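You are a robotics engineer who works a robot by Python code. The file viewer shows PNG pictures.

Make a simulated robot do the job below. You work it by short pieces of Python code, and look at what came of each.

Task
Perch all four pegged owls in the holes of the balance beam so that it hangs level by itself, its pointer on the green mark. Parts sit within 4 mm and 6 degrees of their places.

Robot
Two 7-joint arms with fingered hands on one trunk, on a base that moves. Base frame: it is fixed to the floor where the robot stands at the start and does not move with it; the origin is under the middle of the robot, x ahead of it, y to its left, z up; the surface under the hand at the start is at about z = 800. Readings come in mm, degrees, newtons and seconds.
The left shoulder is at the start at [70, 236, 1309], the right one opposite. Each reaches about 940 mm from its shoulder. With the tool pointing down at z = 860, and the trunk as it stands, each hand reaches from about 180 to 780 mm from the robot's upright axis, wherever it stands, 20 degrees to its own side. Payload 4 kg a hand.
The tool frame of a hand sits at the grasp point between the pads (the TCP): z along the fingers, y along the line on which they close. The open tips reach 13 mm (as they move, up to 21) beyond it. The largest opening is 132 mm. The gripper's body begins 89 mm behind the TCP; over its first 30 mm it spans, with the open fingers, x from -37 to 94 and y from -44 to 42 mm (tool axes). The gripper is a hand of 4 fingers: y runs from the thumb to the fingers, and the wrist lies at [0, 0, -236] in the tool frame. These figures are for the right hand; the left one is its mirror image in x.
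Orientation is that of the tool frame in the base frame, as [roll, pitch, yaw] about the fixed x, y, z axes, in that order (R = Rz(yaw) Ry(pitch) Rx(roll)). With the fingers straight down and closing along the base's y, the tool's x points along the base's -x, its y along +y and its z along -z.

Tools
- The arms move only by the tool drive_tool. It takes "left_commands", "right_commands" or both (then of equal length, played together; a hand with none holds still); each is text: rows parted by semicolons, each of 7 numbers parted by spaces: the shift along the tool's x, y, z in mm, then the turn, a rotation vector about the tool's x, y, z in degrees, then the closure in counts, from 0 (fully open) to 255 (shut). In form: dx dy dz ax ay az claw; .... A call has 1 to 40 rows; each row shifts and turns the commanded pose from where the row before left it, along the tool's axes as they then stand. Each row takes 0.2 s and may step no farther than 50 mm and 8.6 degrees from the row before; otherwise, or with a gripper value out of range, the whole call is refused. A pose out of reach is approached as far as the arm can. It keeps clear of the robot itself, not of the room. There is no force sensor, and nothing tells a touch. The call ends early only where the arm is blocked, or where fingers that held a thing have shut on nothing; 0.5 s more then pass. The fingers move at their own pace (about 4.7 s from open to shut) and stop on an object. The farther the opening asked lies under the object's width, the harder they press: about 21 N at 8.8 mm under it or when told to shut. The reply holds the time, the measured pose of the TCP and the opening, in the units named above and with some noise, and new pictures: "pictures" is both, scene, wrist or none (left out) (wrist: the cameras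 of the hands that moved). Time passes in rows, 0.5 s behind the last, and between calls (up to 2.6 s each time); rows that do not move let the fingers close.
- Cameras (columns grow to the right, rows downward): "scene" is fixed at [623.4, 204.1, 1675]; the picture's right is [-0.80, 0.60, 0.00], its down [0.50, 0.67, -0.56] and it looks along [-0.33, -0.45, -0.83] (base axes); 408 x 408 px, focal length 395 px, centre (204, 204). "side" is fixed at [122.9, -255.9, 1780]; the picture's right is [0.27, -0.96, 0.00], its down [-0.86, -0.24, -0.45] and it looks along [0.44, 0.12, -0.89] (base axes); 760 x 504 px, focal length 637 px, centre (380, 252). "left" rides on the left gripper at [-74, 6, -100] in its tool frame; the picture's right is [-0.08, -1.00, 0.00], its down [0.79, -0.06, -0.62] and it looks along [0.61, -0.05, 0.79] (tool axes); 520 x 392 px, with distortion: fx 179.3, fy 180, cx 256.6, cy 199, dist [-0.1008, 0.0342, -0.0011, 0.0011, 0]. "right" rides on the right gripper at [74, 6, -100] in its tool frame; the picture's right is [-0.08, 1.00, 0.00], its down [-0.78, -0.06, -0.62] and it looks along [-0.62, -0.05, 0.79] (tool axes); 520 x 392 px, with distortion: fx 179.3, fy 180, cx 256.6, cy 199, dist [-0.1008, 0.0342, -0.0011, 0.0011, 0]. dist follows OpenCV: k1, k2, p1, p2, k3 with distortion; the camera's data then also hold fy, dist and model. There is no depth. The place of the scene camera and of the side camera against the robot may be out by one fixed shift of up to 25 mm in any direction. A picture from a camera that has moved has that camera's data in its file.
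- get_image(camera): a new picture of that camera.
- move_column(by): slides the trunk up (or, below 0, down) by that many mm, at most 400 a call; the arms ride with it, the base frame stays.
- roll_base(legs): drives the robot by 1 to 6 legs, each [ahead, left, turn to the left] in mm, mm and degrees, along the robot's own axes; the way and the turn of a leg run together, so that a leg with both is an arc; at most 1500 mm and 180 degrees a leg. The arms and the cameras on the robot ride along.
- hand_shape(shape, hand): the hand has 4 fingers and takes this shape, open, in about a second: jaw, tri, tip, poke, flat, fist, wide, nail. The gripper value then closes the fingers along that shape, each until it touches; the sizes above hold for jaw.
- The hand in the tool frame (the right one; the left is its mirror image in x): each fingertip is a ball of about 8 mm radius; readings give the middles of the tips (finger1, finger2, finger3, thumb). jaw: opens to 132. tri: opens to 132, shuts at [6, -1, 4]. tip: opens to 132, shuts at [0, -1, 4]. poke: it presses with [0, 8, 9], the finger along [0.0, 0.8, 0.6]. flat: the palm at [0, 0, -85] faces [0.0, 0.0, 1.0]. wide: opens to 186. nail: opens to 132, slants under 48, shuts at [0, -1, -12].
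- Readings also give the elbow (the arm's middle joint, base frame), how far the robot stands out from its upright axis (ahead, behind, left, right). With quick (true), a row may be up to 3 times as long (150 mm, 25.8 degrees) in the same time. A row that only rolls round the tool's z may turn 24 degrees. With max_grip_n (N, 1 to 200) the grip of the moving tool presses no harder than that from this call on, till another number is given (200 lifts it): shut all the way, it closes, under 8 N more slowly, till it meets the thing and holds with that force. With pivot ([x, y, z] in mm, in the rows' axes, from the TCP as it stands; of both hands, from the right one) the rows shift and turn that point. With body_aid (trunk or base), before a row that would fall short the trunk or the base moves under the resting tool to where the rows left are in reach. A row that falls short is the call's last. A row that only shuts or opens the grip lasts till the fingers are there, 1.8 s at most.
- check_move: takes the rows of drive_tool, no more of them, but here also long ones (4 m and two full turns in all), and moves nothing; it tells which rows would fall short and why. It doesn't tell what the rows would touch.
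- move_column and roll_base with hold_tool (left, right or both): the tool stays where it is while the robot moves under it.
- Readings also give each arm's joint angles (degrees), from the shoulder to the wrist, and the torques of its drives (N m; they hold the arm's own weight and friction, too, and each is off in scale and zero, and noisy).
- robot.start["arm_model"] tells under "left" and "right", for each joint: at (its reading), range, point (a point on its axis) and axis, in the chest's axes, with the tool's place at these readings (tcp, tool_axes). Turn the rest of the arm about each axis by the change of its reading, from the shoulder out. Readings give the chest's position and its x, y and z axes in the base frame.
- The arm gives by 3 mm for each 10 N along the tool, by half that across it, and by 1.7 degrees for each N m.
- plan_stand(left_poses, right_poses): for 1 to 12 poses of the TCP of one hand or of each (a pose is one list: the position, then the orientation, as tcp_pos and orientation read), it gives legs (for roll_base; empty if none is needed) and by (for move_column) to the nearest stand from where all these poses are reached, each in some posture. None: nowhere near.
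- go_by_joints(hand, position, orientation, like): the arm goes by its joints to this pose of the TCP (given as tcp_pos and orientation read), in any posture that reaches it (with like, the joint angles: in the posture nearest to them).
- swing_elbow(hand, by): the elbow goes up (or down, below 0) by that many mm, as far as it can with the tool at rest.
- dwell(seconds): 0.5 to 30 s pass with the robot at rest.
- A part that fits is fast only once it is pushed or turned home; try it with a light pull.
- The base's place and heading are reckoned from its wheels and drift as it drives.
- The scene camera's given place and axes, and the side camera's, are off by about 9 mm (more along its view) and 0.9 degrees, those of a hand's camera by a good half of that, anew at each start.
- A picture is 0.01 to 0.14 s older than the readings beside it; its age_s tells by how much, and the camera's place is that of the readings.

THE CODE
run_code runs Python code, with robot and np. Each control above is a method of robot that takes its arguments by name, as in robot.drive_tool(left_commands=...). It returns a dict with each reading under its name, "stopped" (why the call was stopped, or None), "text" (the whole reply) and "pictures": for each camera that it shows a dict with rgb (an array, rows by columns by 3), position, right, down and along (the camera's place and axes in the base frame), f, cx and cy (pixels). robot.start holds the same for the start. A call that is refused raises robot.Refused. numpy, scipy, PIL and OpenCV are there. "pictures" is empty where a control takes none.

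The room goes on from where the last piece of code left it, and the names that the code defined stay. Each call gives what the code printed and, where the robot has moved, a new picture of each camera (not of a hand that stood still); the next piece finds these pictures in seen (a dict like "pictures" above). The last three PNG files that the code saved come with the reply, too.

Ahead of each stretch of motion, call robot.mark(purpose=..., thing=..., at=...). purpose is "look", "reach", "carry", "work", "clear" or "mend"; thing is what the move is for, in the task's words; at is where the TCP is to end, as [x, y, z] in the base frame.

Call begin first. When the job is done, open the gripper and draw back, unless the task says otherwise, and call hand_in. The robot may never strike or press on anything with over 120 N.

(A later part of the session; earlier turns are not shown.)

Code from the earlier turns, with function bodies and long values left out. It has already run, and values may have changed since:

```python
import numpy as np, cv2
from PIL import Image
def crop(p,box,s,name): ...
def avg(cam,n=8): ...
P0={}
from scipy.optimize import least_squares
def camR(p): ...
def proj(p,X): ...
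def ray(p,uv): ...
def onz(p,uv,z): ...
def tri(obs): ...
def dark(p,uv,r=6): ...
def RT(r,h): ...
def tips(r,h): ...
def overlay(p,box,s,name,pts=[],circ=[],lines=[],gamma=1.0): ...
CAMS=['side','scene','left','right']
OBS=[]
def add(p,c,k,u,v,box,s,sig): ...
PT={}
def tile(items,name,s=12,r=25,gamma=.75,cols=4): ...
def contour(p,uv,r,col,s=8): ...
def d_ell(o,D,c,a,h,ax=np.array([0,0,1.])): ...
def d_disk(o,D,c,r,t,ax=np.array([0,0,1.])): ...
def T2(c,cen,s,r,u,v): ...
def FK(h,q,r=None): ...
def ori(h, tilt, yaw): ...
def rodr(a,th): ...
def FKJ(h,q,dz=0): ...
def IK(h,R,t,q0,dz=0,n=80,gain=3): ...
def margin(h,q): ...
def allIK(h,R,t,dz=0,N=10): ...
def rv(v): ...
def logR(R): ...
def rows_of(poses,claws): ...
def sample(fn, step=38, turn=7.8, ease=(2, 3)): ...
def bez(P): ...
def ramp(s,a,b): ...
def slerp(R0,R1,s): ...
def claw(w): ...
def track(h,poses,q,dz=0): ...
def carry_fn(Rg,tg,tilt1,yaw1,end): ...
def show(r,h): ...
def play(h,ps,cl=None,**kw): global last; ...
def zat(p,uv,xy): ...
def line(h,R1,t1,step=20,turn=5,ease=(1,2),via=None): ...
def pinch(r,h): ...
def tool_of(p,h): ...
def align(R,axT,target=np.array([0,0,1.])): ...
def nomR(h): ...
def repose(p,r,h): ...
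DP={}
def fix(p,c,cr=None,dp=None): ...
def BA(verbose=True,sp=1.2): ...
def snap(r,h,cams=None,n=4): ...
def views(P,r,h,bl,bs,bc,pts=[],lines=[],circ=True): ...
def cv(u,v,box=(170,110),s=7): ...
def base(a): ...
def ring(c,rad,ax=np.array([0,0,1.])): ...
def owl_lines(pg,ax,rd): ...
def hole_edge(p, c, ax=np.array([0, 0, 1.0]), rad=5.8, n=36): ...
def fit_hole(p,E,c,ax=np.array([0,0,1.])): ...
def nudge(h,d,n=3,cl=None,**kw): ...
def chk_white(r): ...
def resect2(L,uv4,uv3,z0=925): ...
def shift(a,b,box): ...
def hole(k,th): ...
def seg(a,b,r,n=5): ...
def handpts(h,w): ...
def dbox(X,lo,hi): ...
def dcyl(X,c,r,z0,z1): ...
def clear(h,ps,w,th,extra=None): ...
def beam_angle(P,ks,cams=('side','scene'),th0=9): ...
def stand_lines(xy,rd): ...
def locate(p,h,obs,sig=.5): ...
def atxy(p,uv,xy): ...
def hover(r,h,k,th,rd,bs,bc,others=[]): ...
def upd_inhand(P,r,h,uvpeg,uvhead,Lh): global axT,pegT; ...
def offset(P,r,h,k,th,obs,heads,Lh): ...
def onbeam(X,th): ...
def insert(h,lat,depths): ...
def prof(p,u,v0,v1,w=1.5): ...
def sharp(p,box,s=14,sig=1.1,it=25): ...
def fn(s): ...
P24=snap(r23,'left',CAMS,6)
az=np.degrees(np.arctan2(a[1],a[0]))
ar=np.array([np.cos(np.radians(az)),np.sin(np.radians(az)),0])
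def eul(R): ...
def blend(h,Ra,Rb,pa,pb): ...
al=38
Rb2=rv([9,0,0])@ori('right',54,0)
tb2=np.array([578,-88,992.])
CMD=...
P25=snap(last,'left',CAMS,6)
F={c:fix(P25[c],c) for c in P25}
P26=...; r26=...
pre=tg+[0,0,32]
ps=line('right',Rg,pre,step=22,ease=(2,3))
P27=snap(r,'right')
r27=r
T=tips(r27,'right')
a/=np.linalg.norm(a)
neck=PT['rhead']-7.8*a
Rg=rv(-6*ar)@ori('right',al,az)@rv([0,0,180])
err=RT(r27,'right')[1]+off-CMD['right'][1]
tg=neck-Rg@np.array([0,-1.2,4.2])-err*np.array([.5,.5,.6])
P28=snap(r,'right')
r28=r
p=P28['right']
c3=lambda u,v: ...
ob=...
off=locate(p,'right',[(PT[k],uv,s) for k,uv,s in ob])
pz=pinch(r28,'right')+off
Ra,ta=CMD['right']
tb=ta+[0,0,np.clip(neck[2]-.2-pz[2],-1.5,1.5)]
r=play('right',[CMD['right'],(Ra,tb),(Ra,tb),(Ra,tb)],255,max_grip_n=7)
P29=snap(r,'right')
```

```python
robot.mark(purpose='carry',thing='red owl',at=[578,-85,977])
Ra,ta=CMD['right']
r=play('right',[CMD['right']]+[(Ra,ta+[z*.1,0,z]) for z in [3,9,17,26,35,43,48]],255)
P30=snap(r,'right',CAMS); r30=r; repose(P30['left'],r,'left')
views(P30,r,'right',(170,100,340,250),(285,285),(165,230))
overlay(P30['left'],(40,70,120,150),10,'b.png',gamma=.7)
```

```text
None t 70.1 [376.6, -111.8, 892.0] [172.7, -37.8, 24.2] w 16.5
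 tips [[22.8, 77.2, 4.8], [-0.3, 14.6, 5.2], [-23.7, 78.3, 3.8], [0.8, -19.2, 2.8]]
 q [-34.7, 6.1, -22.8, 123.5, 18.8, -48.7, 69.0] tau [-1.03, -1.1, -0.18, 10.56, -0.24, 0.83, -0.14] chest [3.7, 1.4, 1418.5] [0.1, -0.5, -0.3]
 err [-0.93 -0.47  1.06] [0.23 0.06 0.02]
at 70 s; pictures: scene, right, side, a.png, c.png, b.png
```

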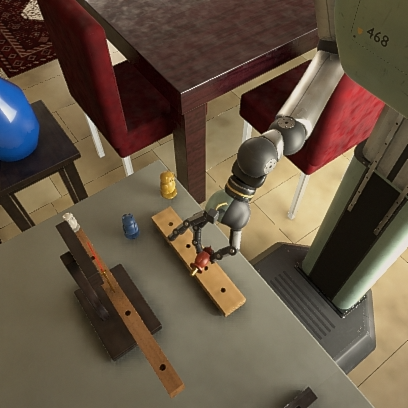

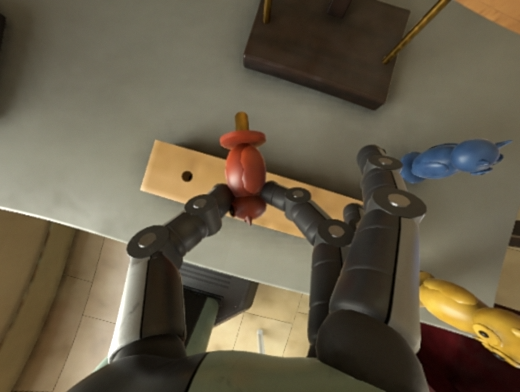

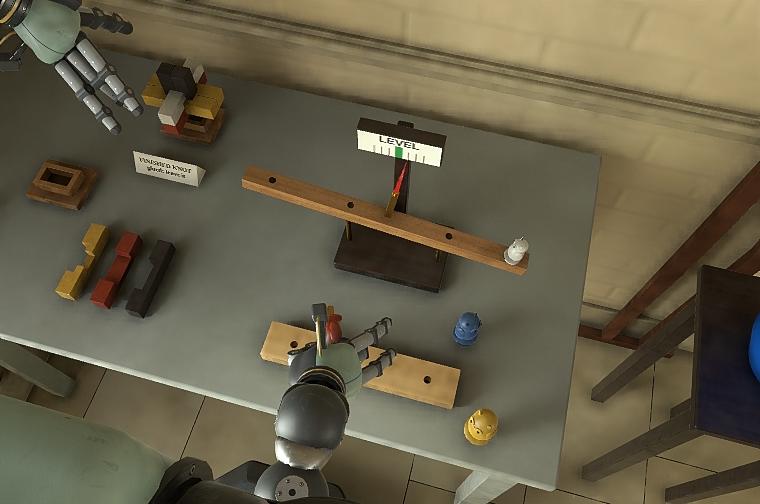

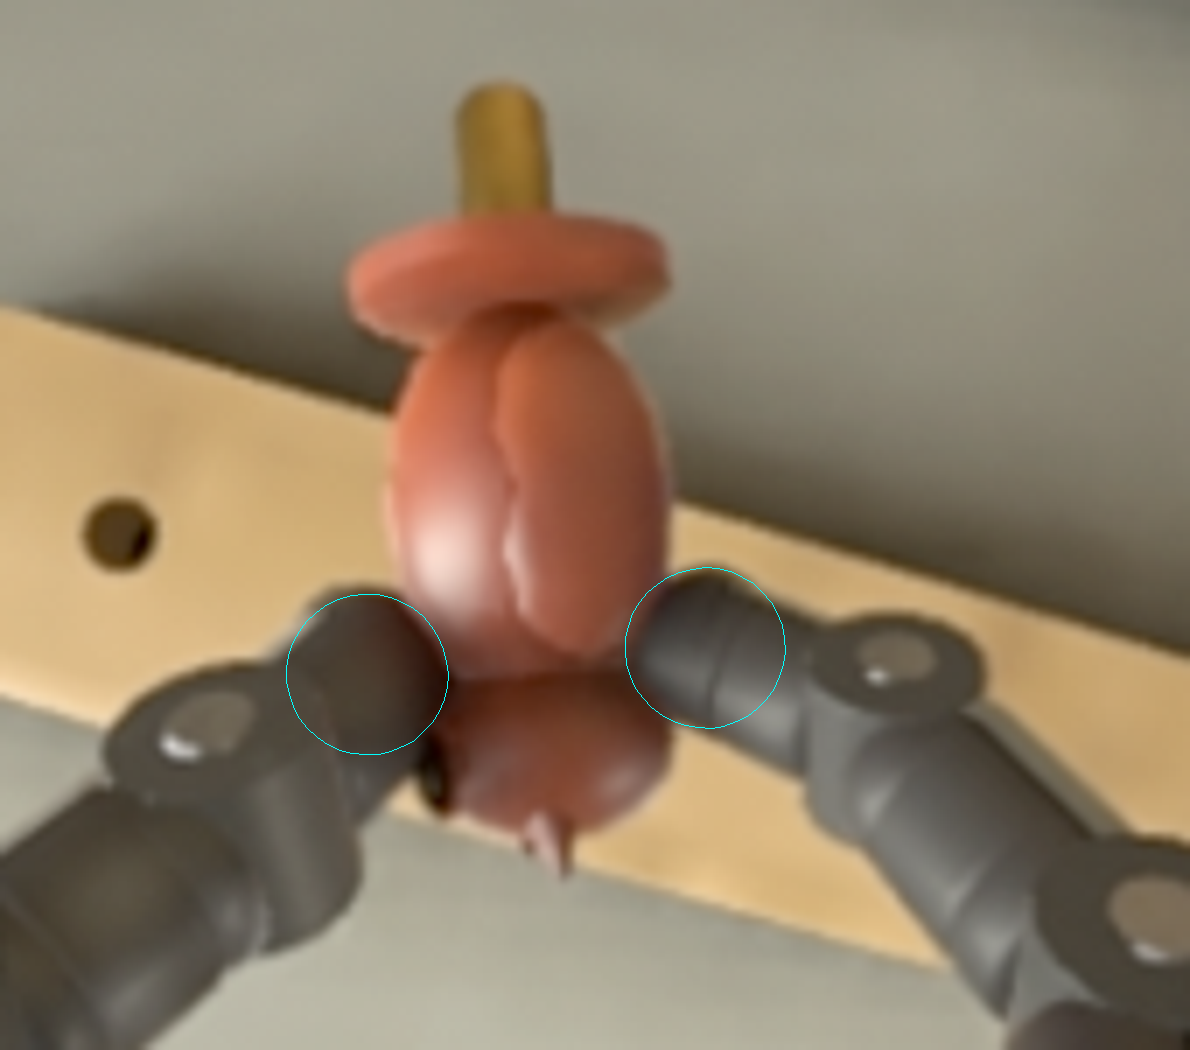

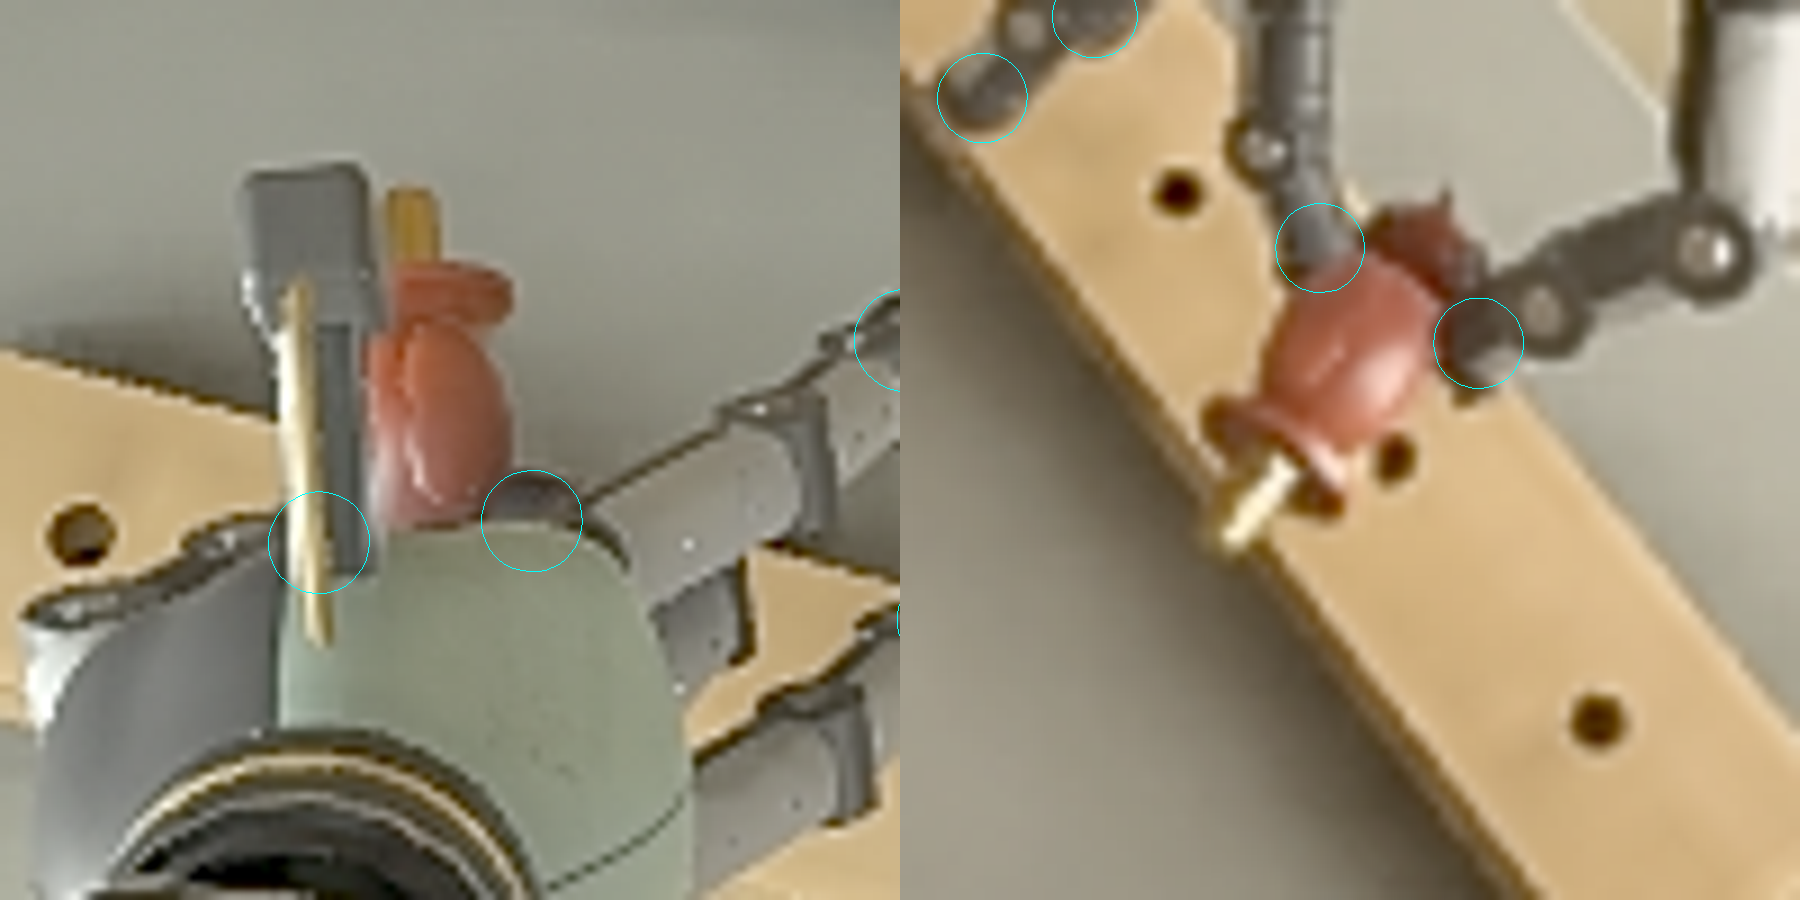

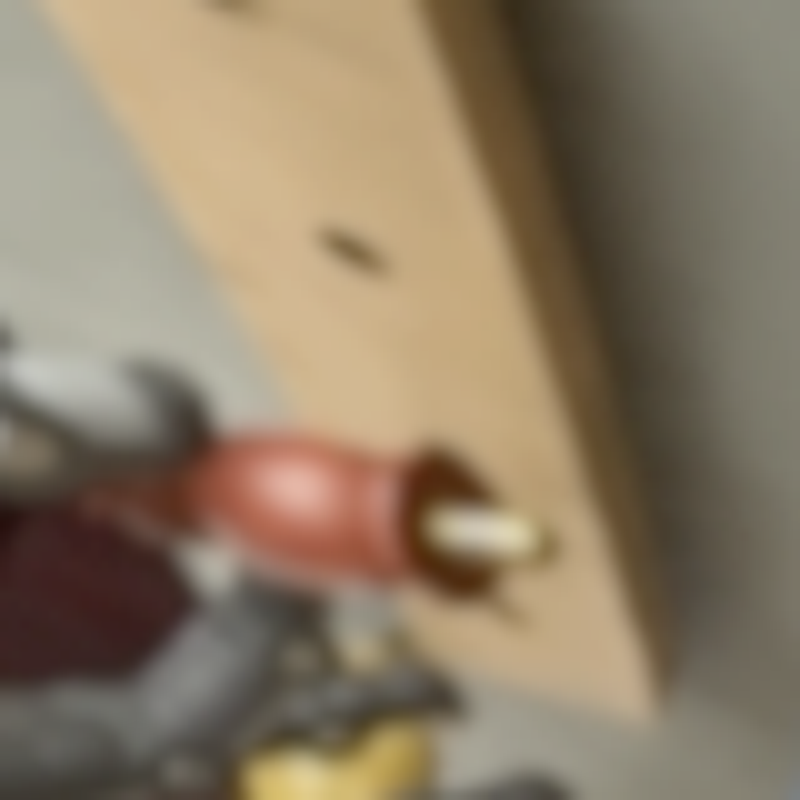

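```python
p=P30['right']; b10=(170,100)
off=locate(p,'right',[(PT['R1'],cv(120,535,b10),.3),(PT['Kfl'],np.array([155.6,139.6]),.8),(PT['Knl'],np.array([140,190]),.8),(PT['Pnr'],np.array([388.5,101.5]),1.5)])
F={c:fix(P30[c],c) for c in P30}
pg,e=tri([(F['right'],cv(499,92,b10)),(F['scene'],cv(325,537,(165,230),12)),(F['side'],cv(412,192,(285,285),9)),(F['left'],cv(540,537,(40,70),10))]); print(pg,e)
dk,e=tri([(F['right'],cv(510,278,b10)),(F['scene'],cv(376,458,(165,230),12)),(F['left'],cv(435,522,(40,70),10))]); print(dk,e)
hd,e=tri([(F['right'],cv(550,752,b10)),(F['scene'],cv(520,265,(165,230),12))]); print(hd,e,np.linalg.norm(hd-pg),pinch(r30,'right')+off)
Rm,tm=RT(r30,'right'); tm=tm+off
axT=Rm.T@(hd-pg); axT/=np.linalg.norm(axT); pegT=Rm.T@(pg-tm); tl1=np.degrees(np.arctan2(-axT[0],-axT[2])); print(axT,pegT,tl1)
H0={k:PT[k].copy() for k in ['B1','B2','B3','B4']}
s=least_squares(lambda x:np.concatenate([np.r_[581.3,x[0],x[1]]+rv([x[2],0,0])@(H0['B'+k]-np.r_[581.3,x[0],x[1]])-PT['C'+k] for k in '123']),[-147,994,9]); print(s.x,s.fun); PIV=np.array([581.3,-147.3,994.7]); print([hole('B'+k,9)-PT['C'+k] for k in '123'])
up=rv([9,0,0])[:,2]
Re=align(rv([9,0,0])@ori('right',tl1,-3),axT,up); te=hole('B2',9)+up*13-Re@pegT
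Ra,ta=CMD['right']; fR=blend('right',Ra,Re,(al,az,180),(tl1,-3,0)); pos=bez([ta,ta+[50,0,80],te+[-130,20,30],te+[-25,10,40],te])
ps=sample(lambda s:(fR(ramp(s,.02,.8)),pos(s)),turn=8.2,step=22,ease=(2,3)); print(len(ps))
ex=np.array([np.r_[pegT+axT*4,4],np.r_[pegT+axT*20,16],np.r_[pegT+axT*40,16],np.r_[pegT+axT*66,14]])
print(clear('right',ps,17,9,ex),clear('right',[(Re,te),(Re,te-32*up)],17,9),clear('right',[(Re,te),(Re,te-32*up)],36,9))
print(robot.check_move(right_commands=rows_of(ps+[(Re,te-32*up)],255))['text']); print([p[1].round().tolist() for p in ps[::2]])
```

```text
pose offset [ 0.44  0.29 -1.59  0.05  0.03 -0.02] res [ 0.4 -0.1 -0.2 -0.3 -0.6 -0.  -1.2  0.9]
[432.71 -88.81 888.65] [array([0.1, 0.4]), array([-0.8,  0.8]), array([-0.8,  0.2]), array([0.1, 1.2])]
[414.69 -95.23 888.26] [array([-0.1,  0.3]), array([0.3, 0.5]), array([0.4, 0.8])]
[ 370.52 -112.49  886.11] [array([ 0.1, -0. ]), array([ 0.2, -0. ])] 66.59160128400691 [ 378.87 -108.74  887.2 ]
[-0.81  0.02 -0.58] [46.4  -2.75 38.17] 54.26689821184472
[-151.23  995.46    8.83] [-0.18  0.21  0.01 -0.2   0.    0.04  0.32 -0.21 -0.05]
[array([-0.18,  0.26, -0.05]), array([-0.2 ,  0.11, -0.38]), array([ 0.32, -0.03, -0.91])]
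25
{'table': 73, 'rack': 48, 'plate': 121, 'dial': 36, 'beam': 13, 'stem': 15, 'white': 174, 'blue': 76, 'yellow': 106} {'table': 155, 'rack': 133, 'plate': 139, 'dial': 59, 'beam': 14, 'stem': 15, 'white': 184, 'blue': 168, 'yellow': 256} {'table': 155, 'rack': 133, 'plate': 137, 'dial': 59, 'beam': 14, 'stem': 8, 'white': 175, 'blue': 160, 'yellow': 256}
every row is in reach
right fingertips at the last pose, as now bent (base frame): [[571.0, -2.0, 968.0], [582.0, -69.0, 975.0], [598.0, -10.0, 1005.0], [579.0, -102.0, 971.0]]
[[378.0, -111.0, 891.0], [387.0, -111.0, 906.0], [401.0, -108.0, 930.0], [415.0, -103.0, 953.0], [430.0, -98.0, 973.0], [445.0, -93.0, 991.0], [462.0, -88.0, 1005.0], [480.0, -84.0, 1016.0], [499.0, -82.0, 1024.0], [519.0, -81.0, 1028.0], [538.0, -82.0, 1028.0], [566.0, -85.0, 1018.0], [577.0, -88.0, 1007.0]]
at 70 s; pictures: scene, side
```

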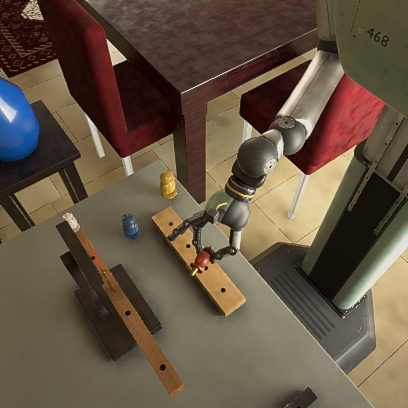

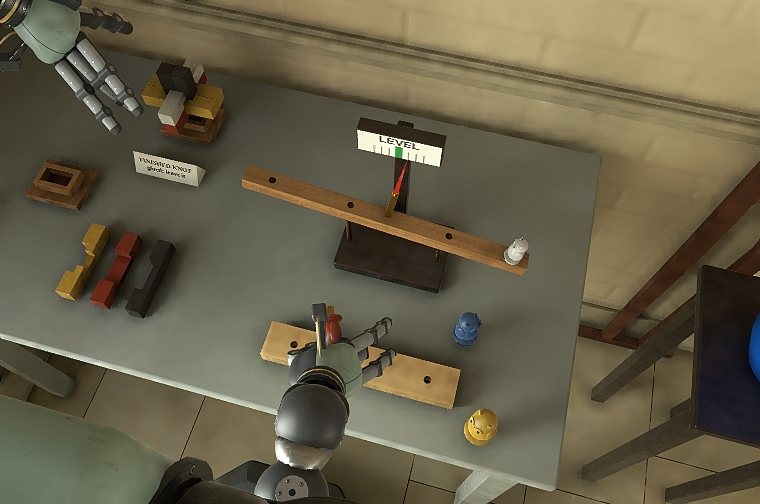

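```python
r=play('right',ps+[(Re,te-2*up),(Re,te-3*up)],255)
def hover(r,h,k,th,rd,bs,bc,others=[],bl=(170,65,340,245)):
    P=snap(r,h,CAMS,6); o='left' if h=='right' else 'right'; repose(P[o],r,o); print('given-read',P[h]['given']-P[h]['position']); R,t=RT(r,h); up=rv([th,0,0])[:,2]
    Ls=owl_lines(t+R@pegT,R@axT,rd)+[ring(hole(x,th),5.3,up) for x in [k]+others]
    print('peg',t+R@pegT,'hole',hole(k,th))
    views(P,r,h,bl,bs,bc,lines=Ls,circ=False)
    u=proj(fix(P[h],h),t+R@pegT)[0].astype(int); v=proj(fix(P[o],o),t+R@pegT)[0].astype(int); P['bu']=(u[0]-30,u[1]-27); P['bv']=(v[0]-20,v[1]-15); print('boxes',P['bu'],P['bv'])
    a=overlay(P[h],(u[0]-30,u[1]-27,u[0]+30,u[1]+43),12,None,gamma=.7); b=overlay(fix(P[o],o),(v[0]-20,v[1]-15,v[0]+20,v[1]+27),20,None,gamma=.7,pts=[hole(k,th),t+R@pegT,t+R@(pegT+20*axT)])
    Image.fromarray(np.hstack([a,b])).save('b.png'); return P
P31=hover(r,'right','B2',9,15.8,(300,130),(80,260),['B1','B3']); r31=r
```

```text
None t 75.6 [577.1, -87.4, 1002.6] [163.9, 52.6, 163.8] w 16.4
 tips [[22.8, 77.2, 4.8], [-0.3, 14.6, 5.2], [-23.7, 78.3, 3.8], [0.8, -19.2, 2.8]]
 q [12.1, 24.7, -55.1, 112.1, 42.0, -58.9, -62.9] tau [7.3, 0.53, 4.26, 9.85, 0.42, 1.02, 0.0] chest [5.3, 1.7, 1418.1] [0.1, -0.5, -0.3]
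 err [-0.28  0.62 -1.35] [-0.19  0.1  -0.23]
given-read [1.05 0.39 0.82]
peg [580.81 -80.21 943.  ] hole [581.16 -79.05 934.51]
boxes (np.int64(211), np.int64(86)) (np.int64(142), np.int64(151))
at 76 s; pictures: scene, right, side, a.png, c.png, b.png
```

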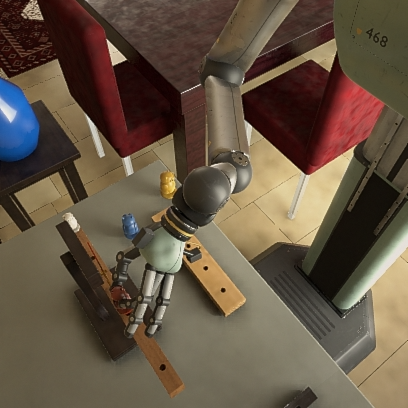

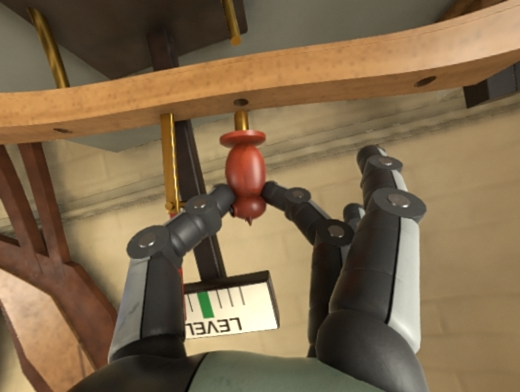

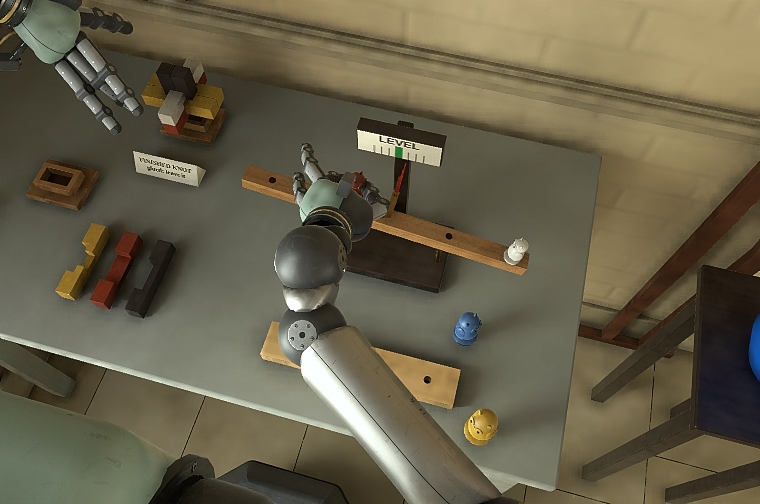

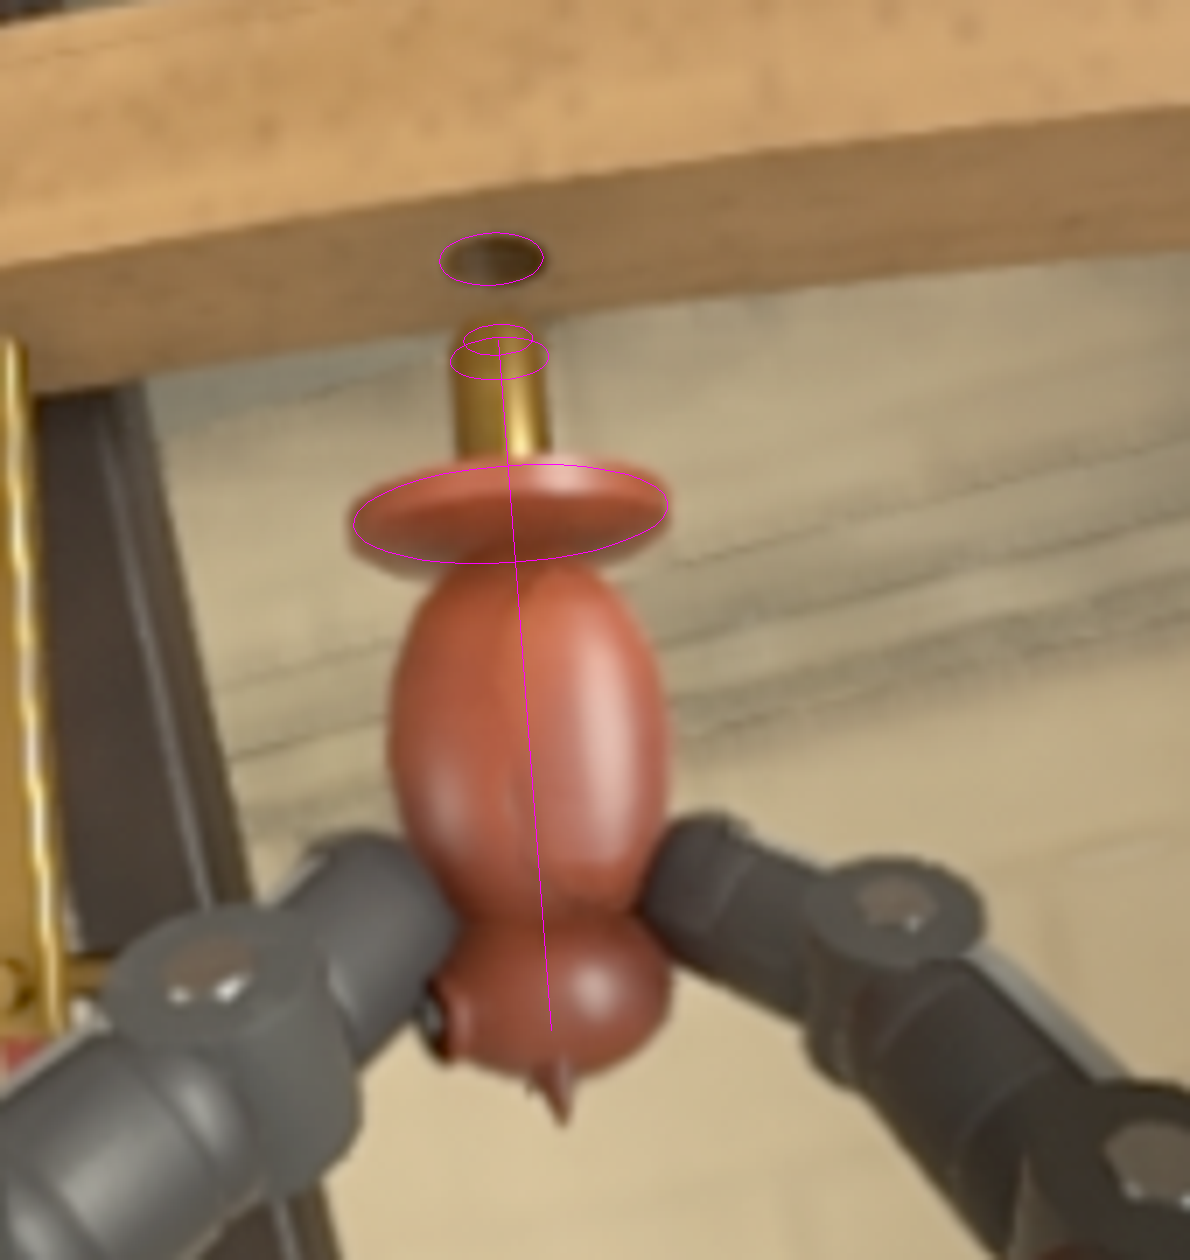

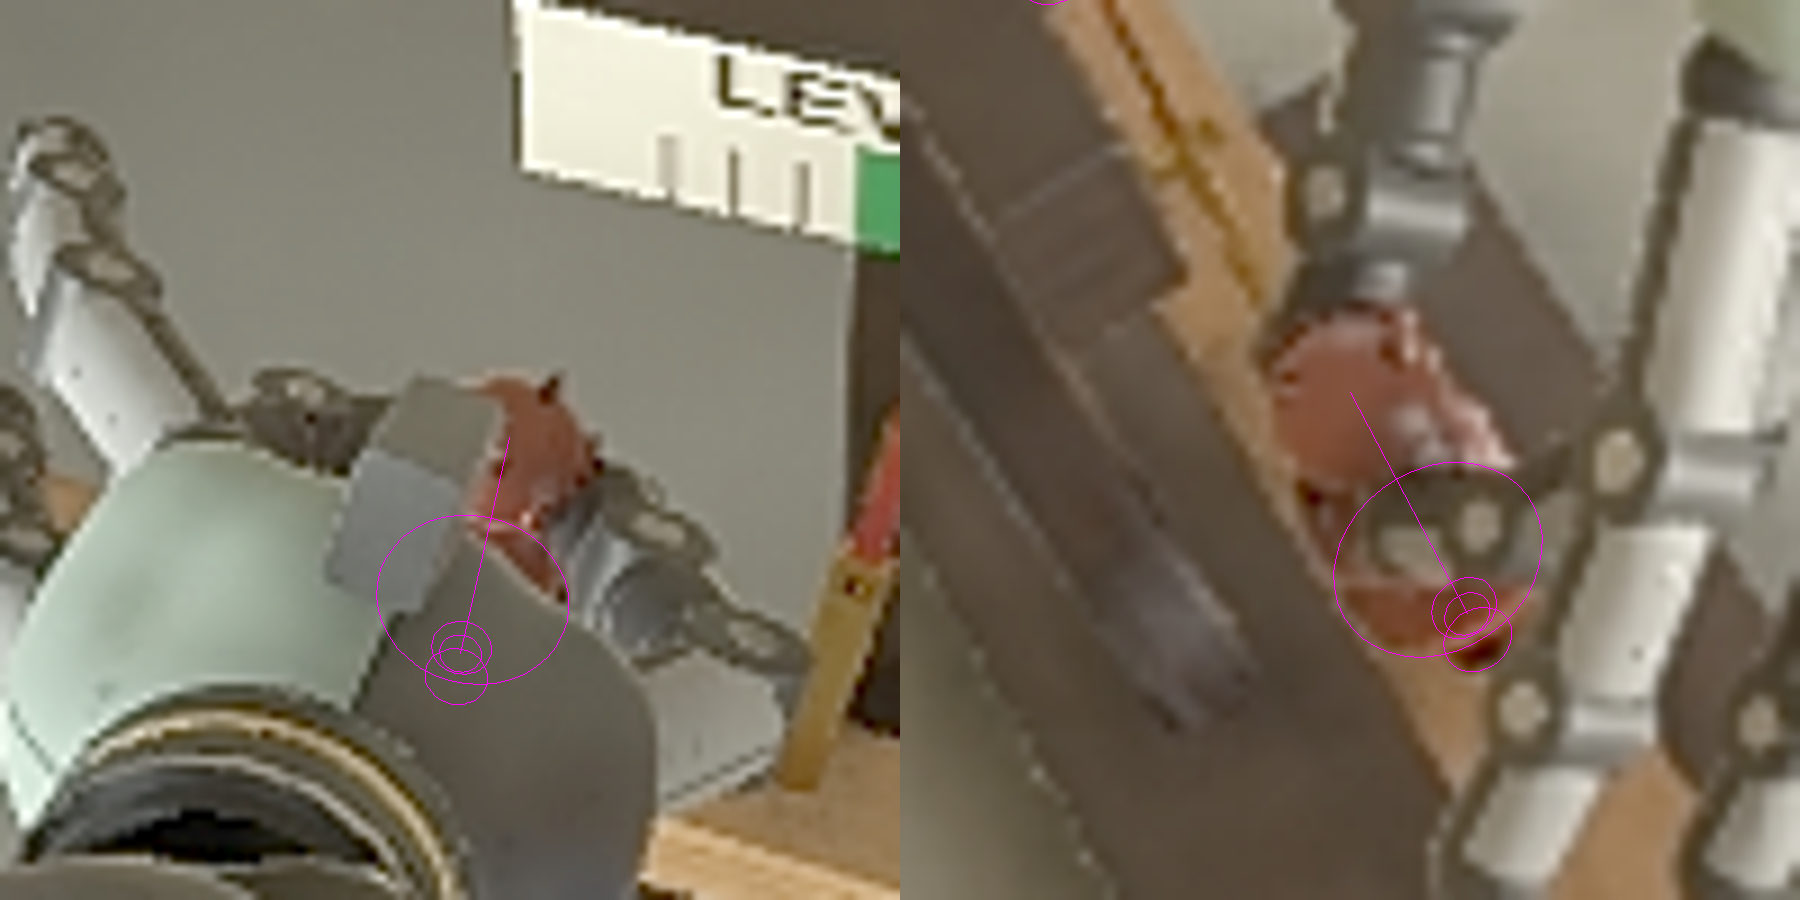

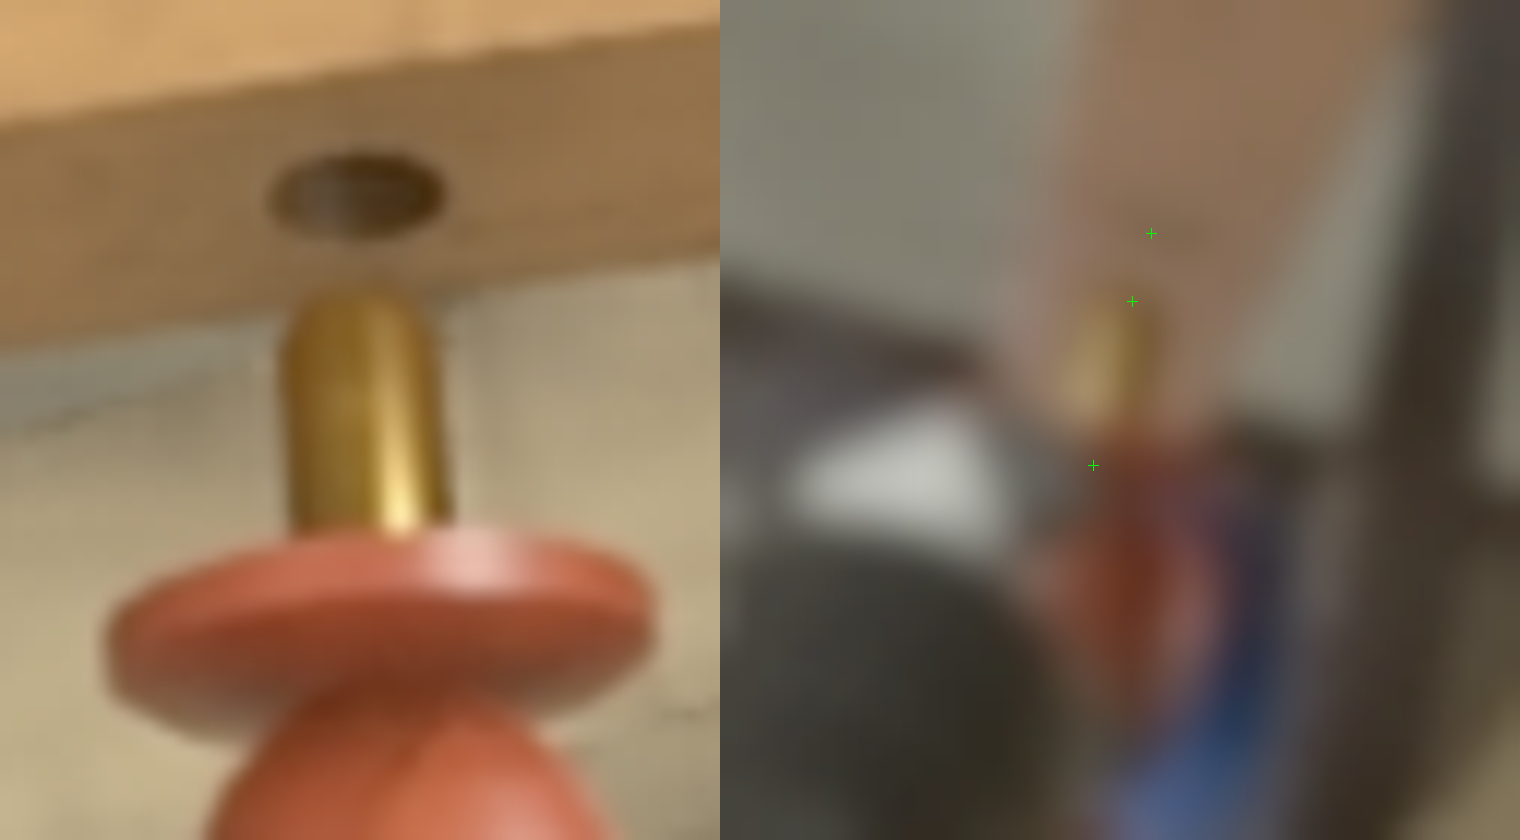

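```python
print(proj(fix(P31['side'],'side'),hole('B2',9)),proj(fix(P31['scene'],'scene'),hole('B2',9)))
us=proj(fix(P31['side'],'side'),hole('B2',9))[0].astype(int); uc=proj(fix(P31['scene'],'scene'),hole('B2',9))[0].astype(int)
BS=(us[0]-50,us[1]-55); BC=(uc[0]-38,uc[1]-48)
P32=hover(r31,'right','B2',9,16.5,BS,BC,['B1','B3'])
print(beam_angle(P32,['B3'],['side'],9))
```

```text
[[350.72 205.17]] [[128.16 313.28]]
given-read [1.05 0.39 0.82]
peg [580.81 -80.21 943.  ] hole [581.16 -79.05 934.51]
boxes (np.int64(211), np.int64(86)) (np.int64(142), np.int64(151))
[('side', 'B3', 8.95, array([0.02, 0.09]))]
at 76 s; pictures: a.png, c.png, b.png
```

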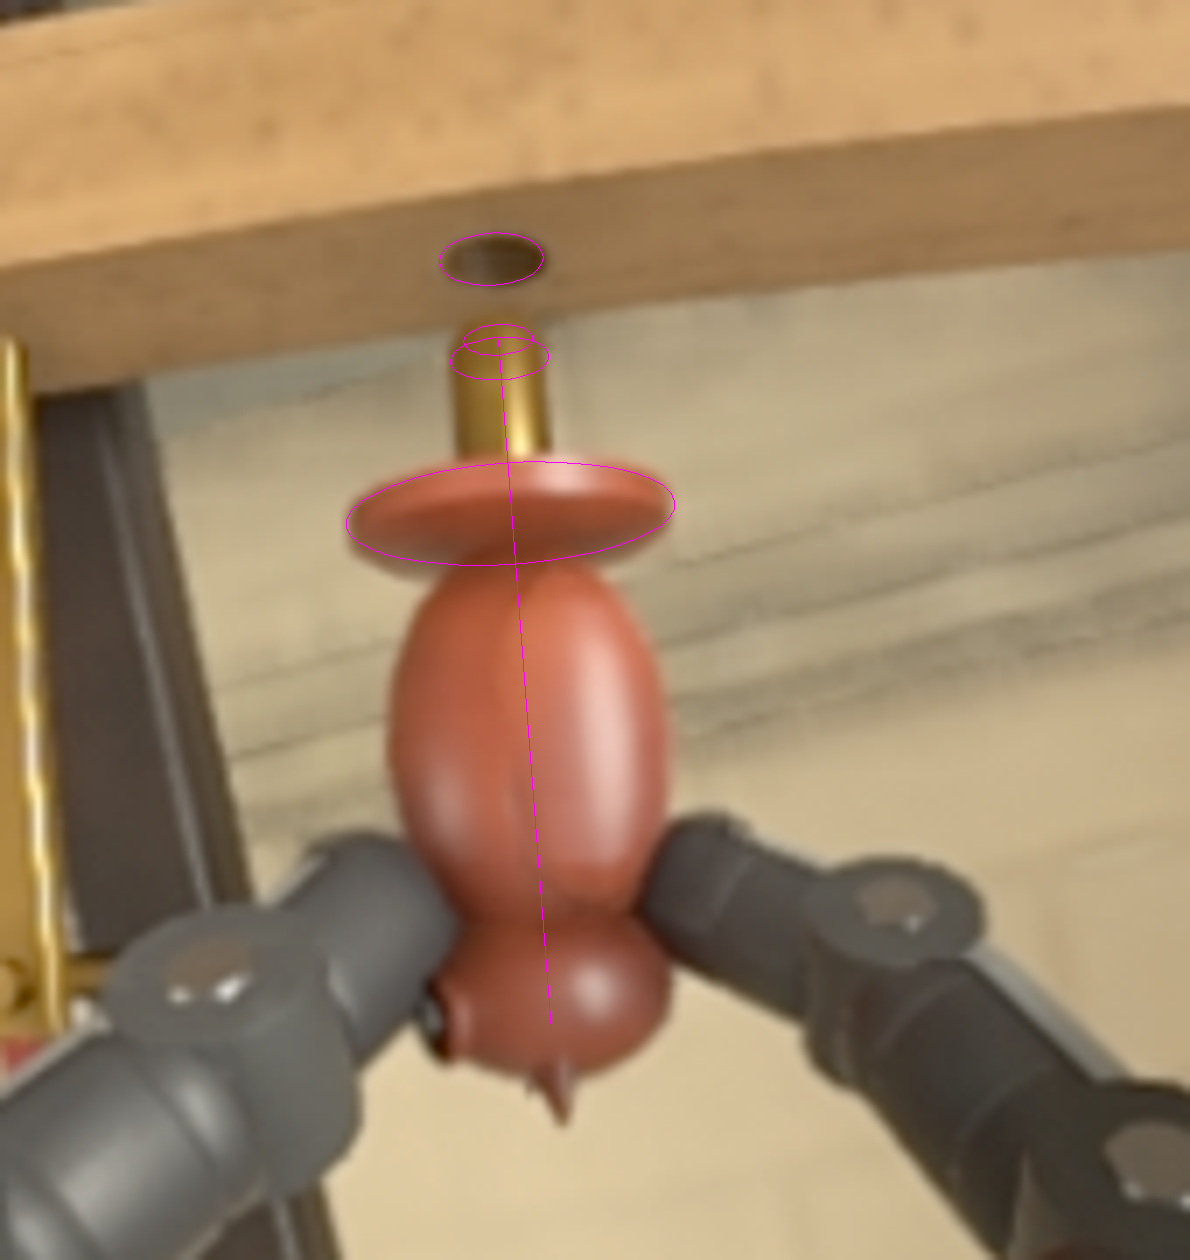

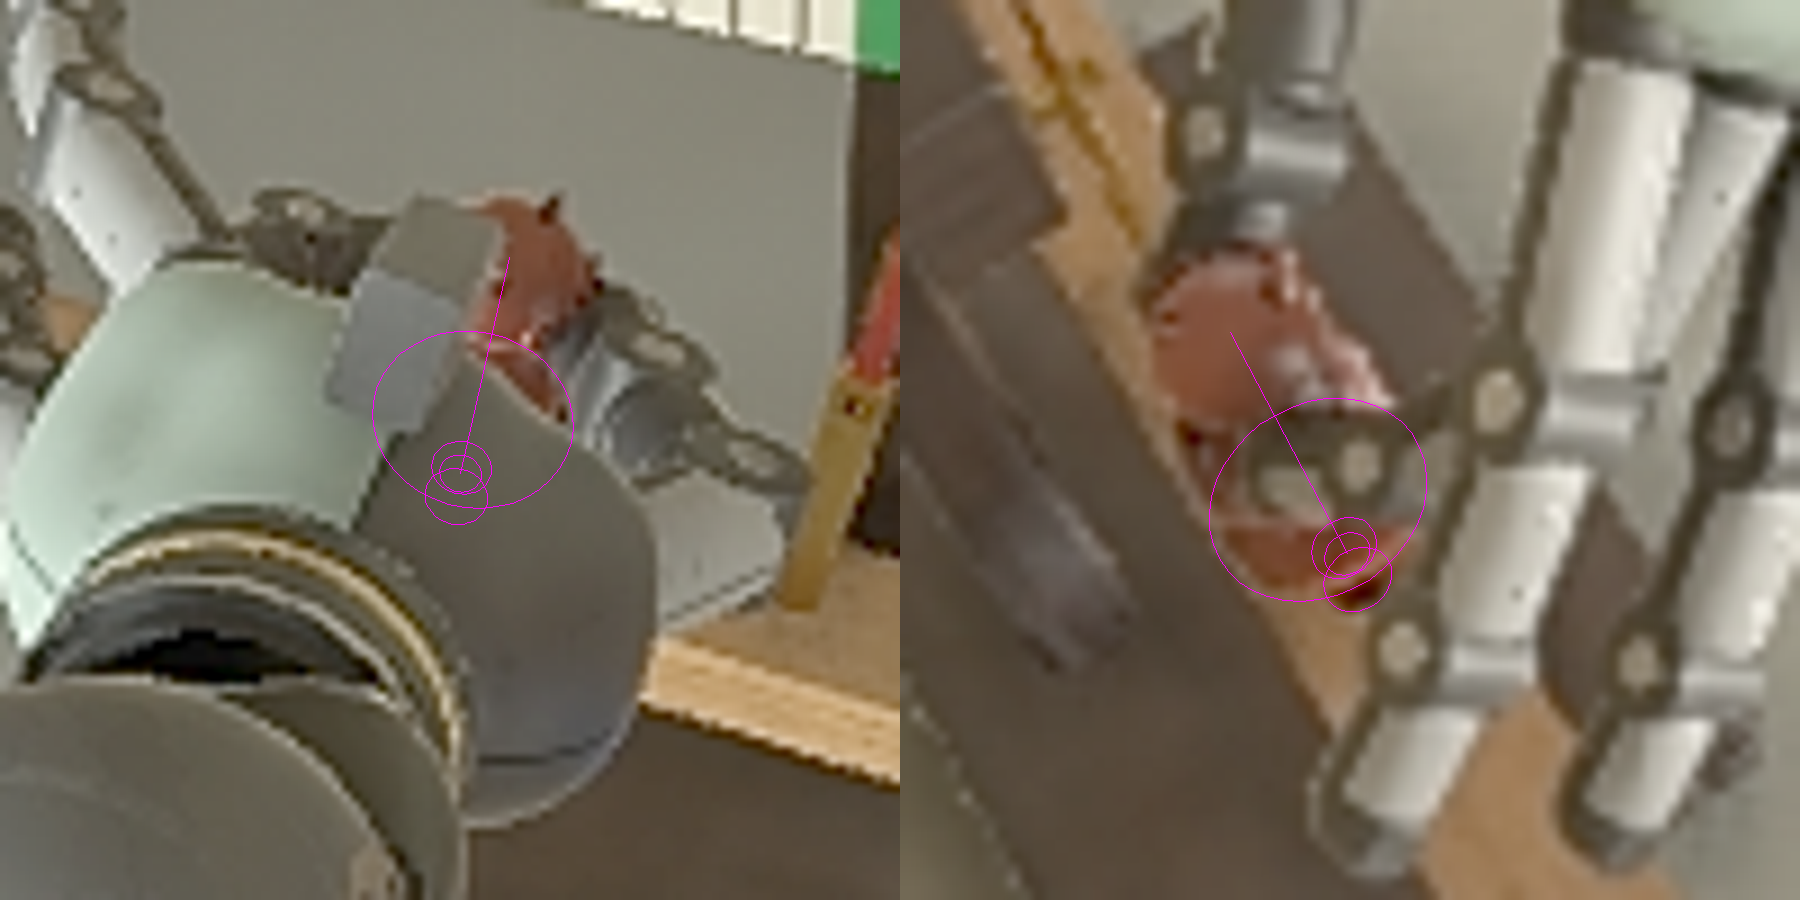

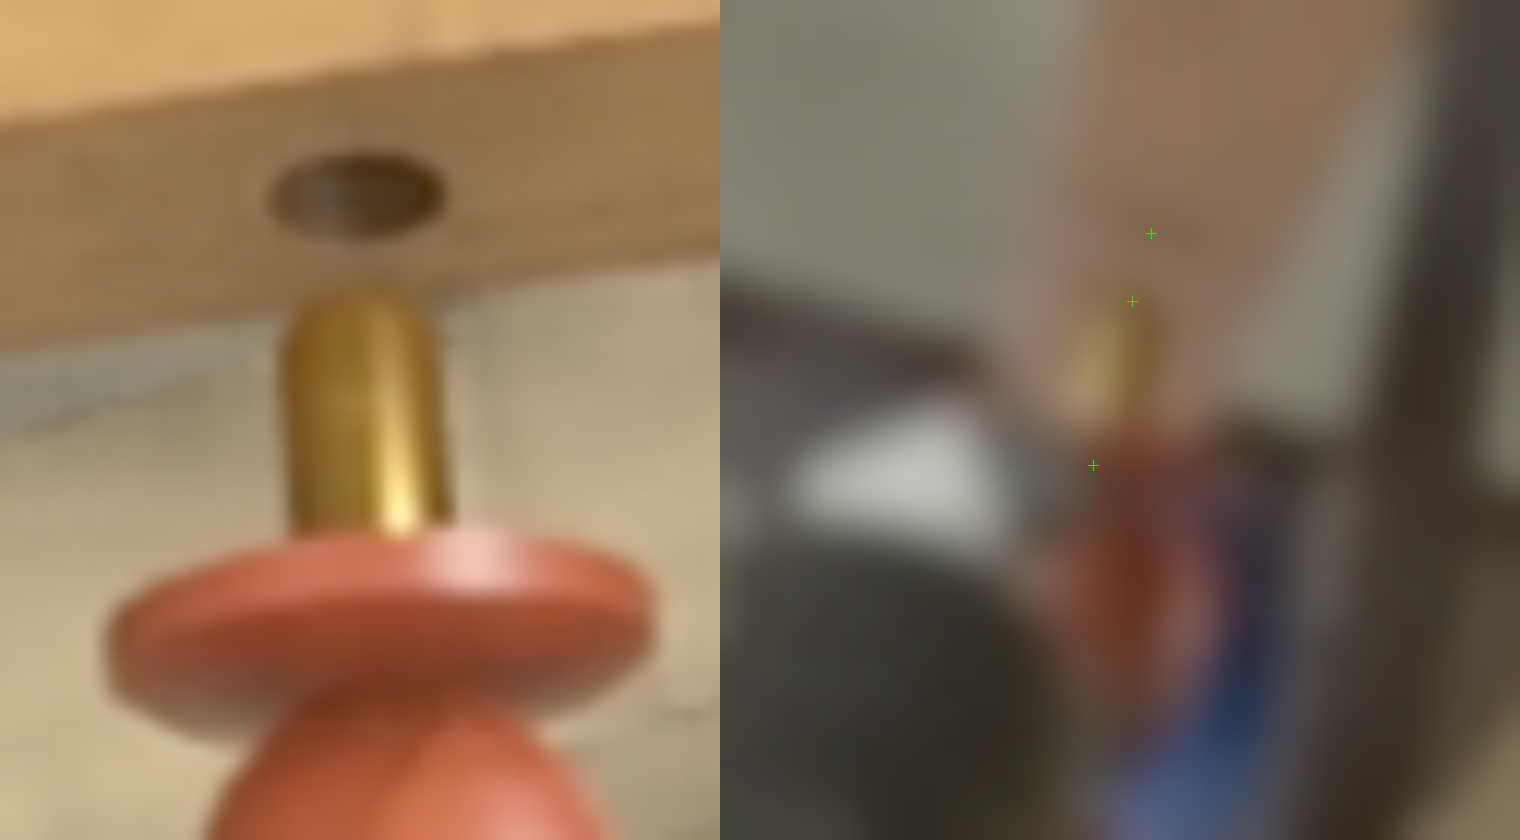

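```python
pl=avg('left',24)[0]; repose(pl,r31,'left')
from scipy.ndimage import map_coordinates
def rect(p,c,ex,ey,rx,ry,s=20):
    gx,gy=np.meshgrid(np.arange(rx[0],rx[1],1/s),np.arange(ry[1],ry[0],-1/s))
    X=c+gx.reshape(-1,1)*ex+gy.reshape(-1,1)*ey; uv=proj(p,X)
    return np.stack([map_coordinates(p['rgb'][:,:,k].astype(float),[uv[:,1]-.5,uv[:,0]-.5],order=3) for k in range(3)],1).reshape(gx.shape+(3,))
F=fix(pl,'left'); c=hole('B2',9)
A=rect(F,c,np.array([1,0,0.]),up,(-25,25),(-15,30))
def nrm(a,lo=1,hi=99):
    l,h_=np.percentile(a,[lo,hi]); return np.clip((a-l)/(h_-l)*255,0,255).astype(np.uint8)
yl=nrm((A[...,1]-A[...,2])/A.sum(2),20,100); rd=nrm((A[...,0]-A[...,1])/A.sum(2)); 
ims=[np.clip(A*2,0,255).astype(np.uint8),cv2.cvtColor(yl,cv2.COLOR_GRAY2RGB)]
for im in ims:
    for x in (-14.5,-5,0,5,14.5): cv2.line(im,(int((x+25)*20),0),(int((x+25)*20),900),(0,255,0),1)
    for y in (0,8.5): cv2.line(im,(0,int((30-y)*20)),(1000,int((30-y)*20)),(0,255,0),1)
Image.fromarray(np.hstack(ims)).save('a.png')
Y=(A[...,1]-A[...,2])/A.sum(2); Rr=(A[...,0]-A[...,1])/A.sum(2); xs=np.arange(-25,25,.05)
for hh in (10,12,14,16,18,20):
    v=Y[int((30-hh)*20)]; m=(abs(xs)<9); w=np.clip(v-(v[m].max()*.5+.5*max(v[abs(xs+9)<.03][0],v[abs(xs-9)<.03][0])),0,None)*m; print(hh,(w@xs)/w.sum())
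for hh in (-6,-3,0,3):
    v=Rr[int((30-hh)*20)]; mid=(v[abs(xs)<8].mean()+v[xs>21].mean())/2; i=np.where(v>mid)[0]; print('edges',hh,xs[i[0]],xs[i[-1]])
print(F['position'])
```

```text
10 -0.21244517965837098
12 0.2510313260918592
14 0.3542727648012094
16 0.5236865361255155
18 0.8519324466666854
20 1.1684940764715492
edges -6 -12.449999999999822 15.850000000000577
edges -3 -12.499999999999822 15.000000000000568
edges 0 -12.049999999999816 14.750000000000568
edges 3 -11.899999999999814 13.850000000000549
[ 568.43  351.98 1124.6 ]
at 76 s; pictures: a.png
```

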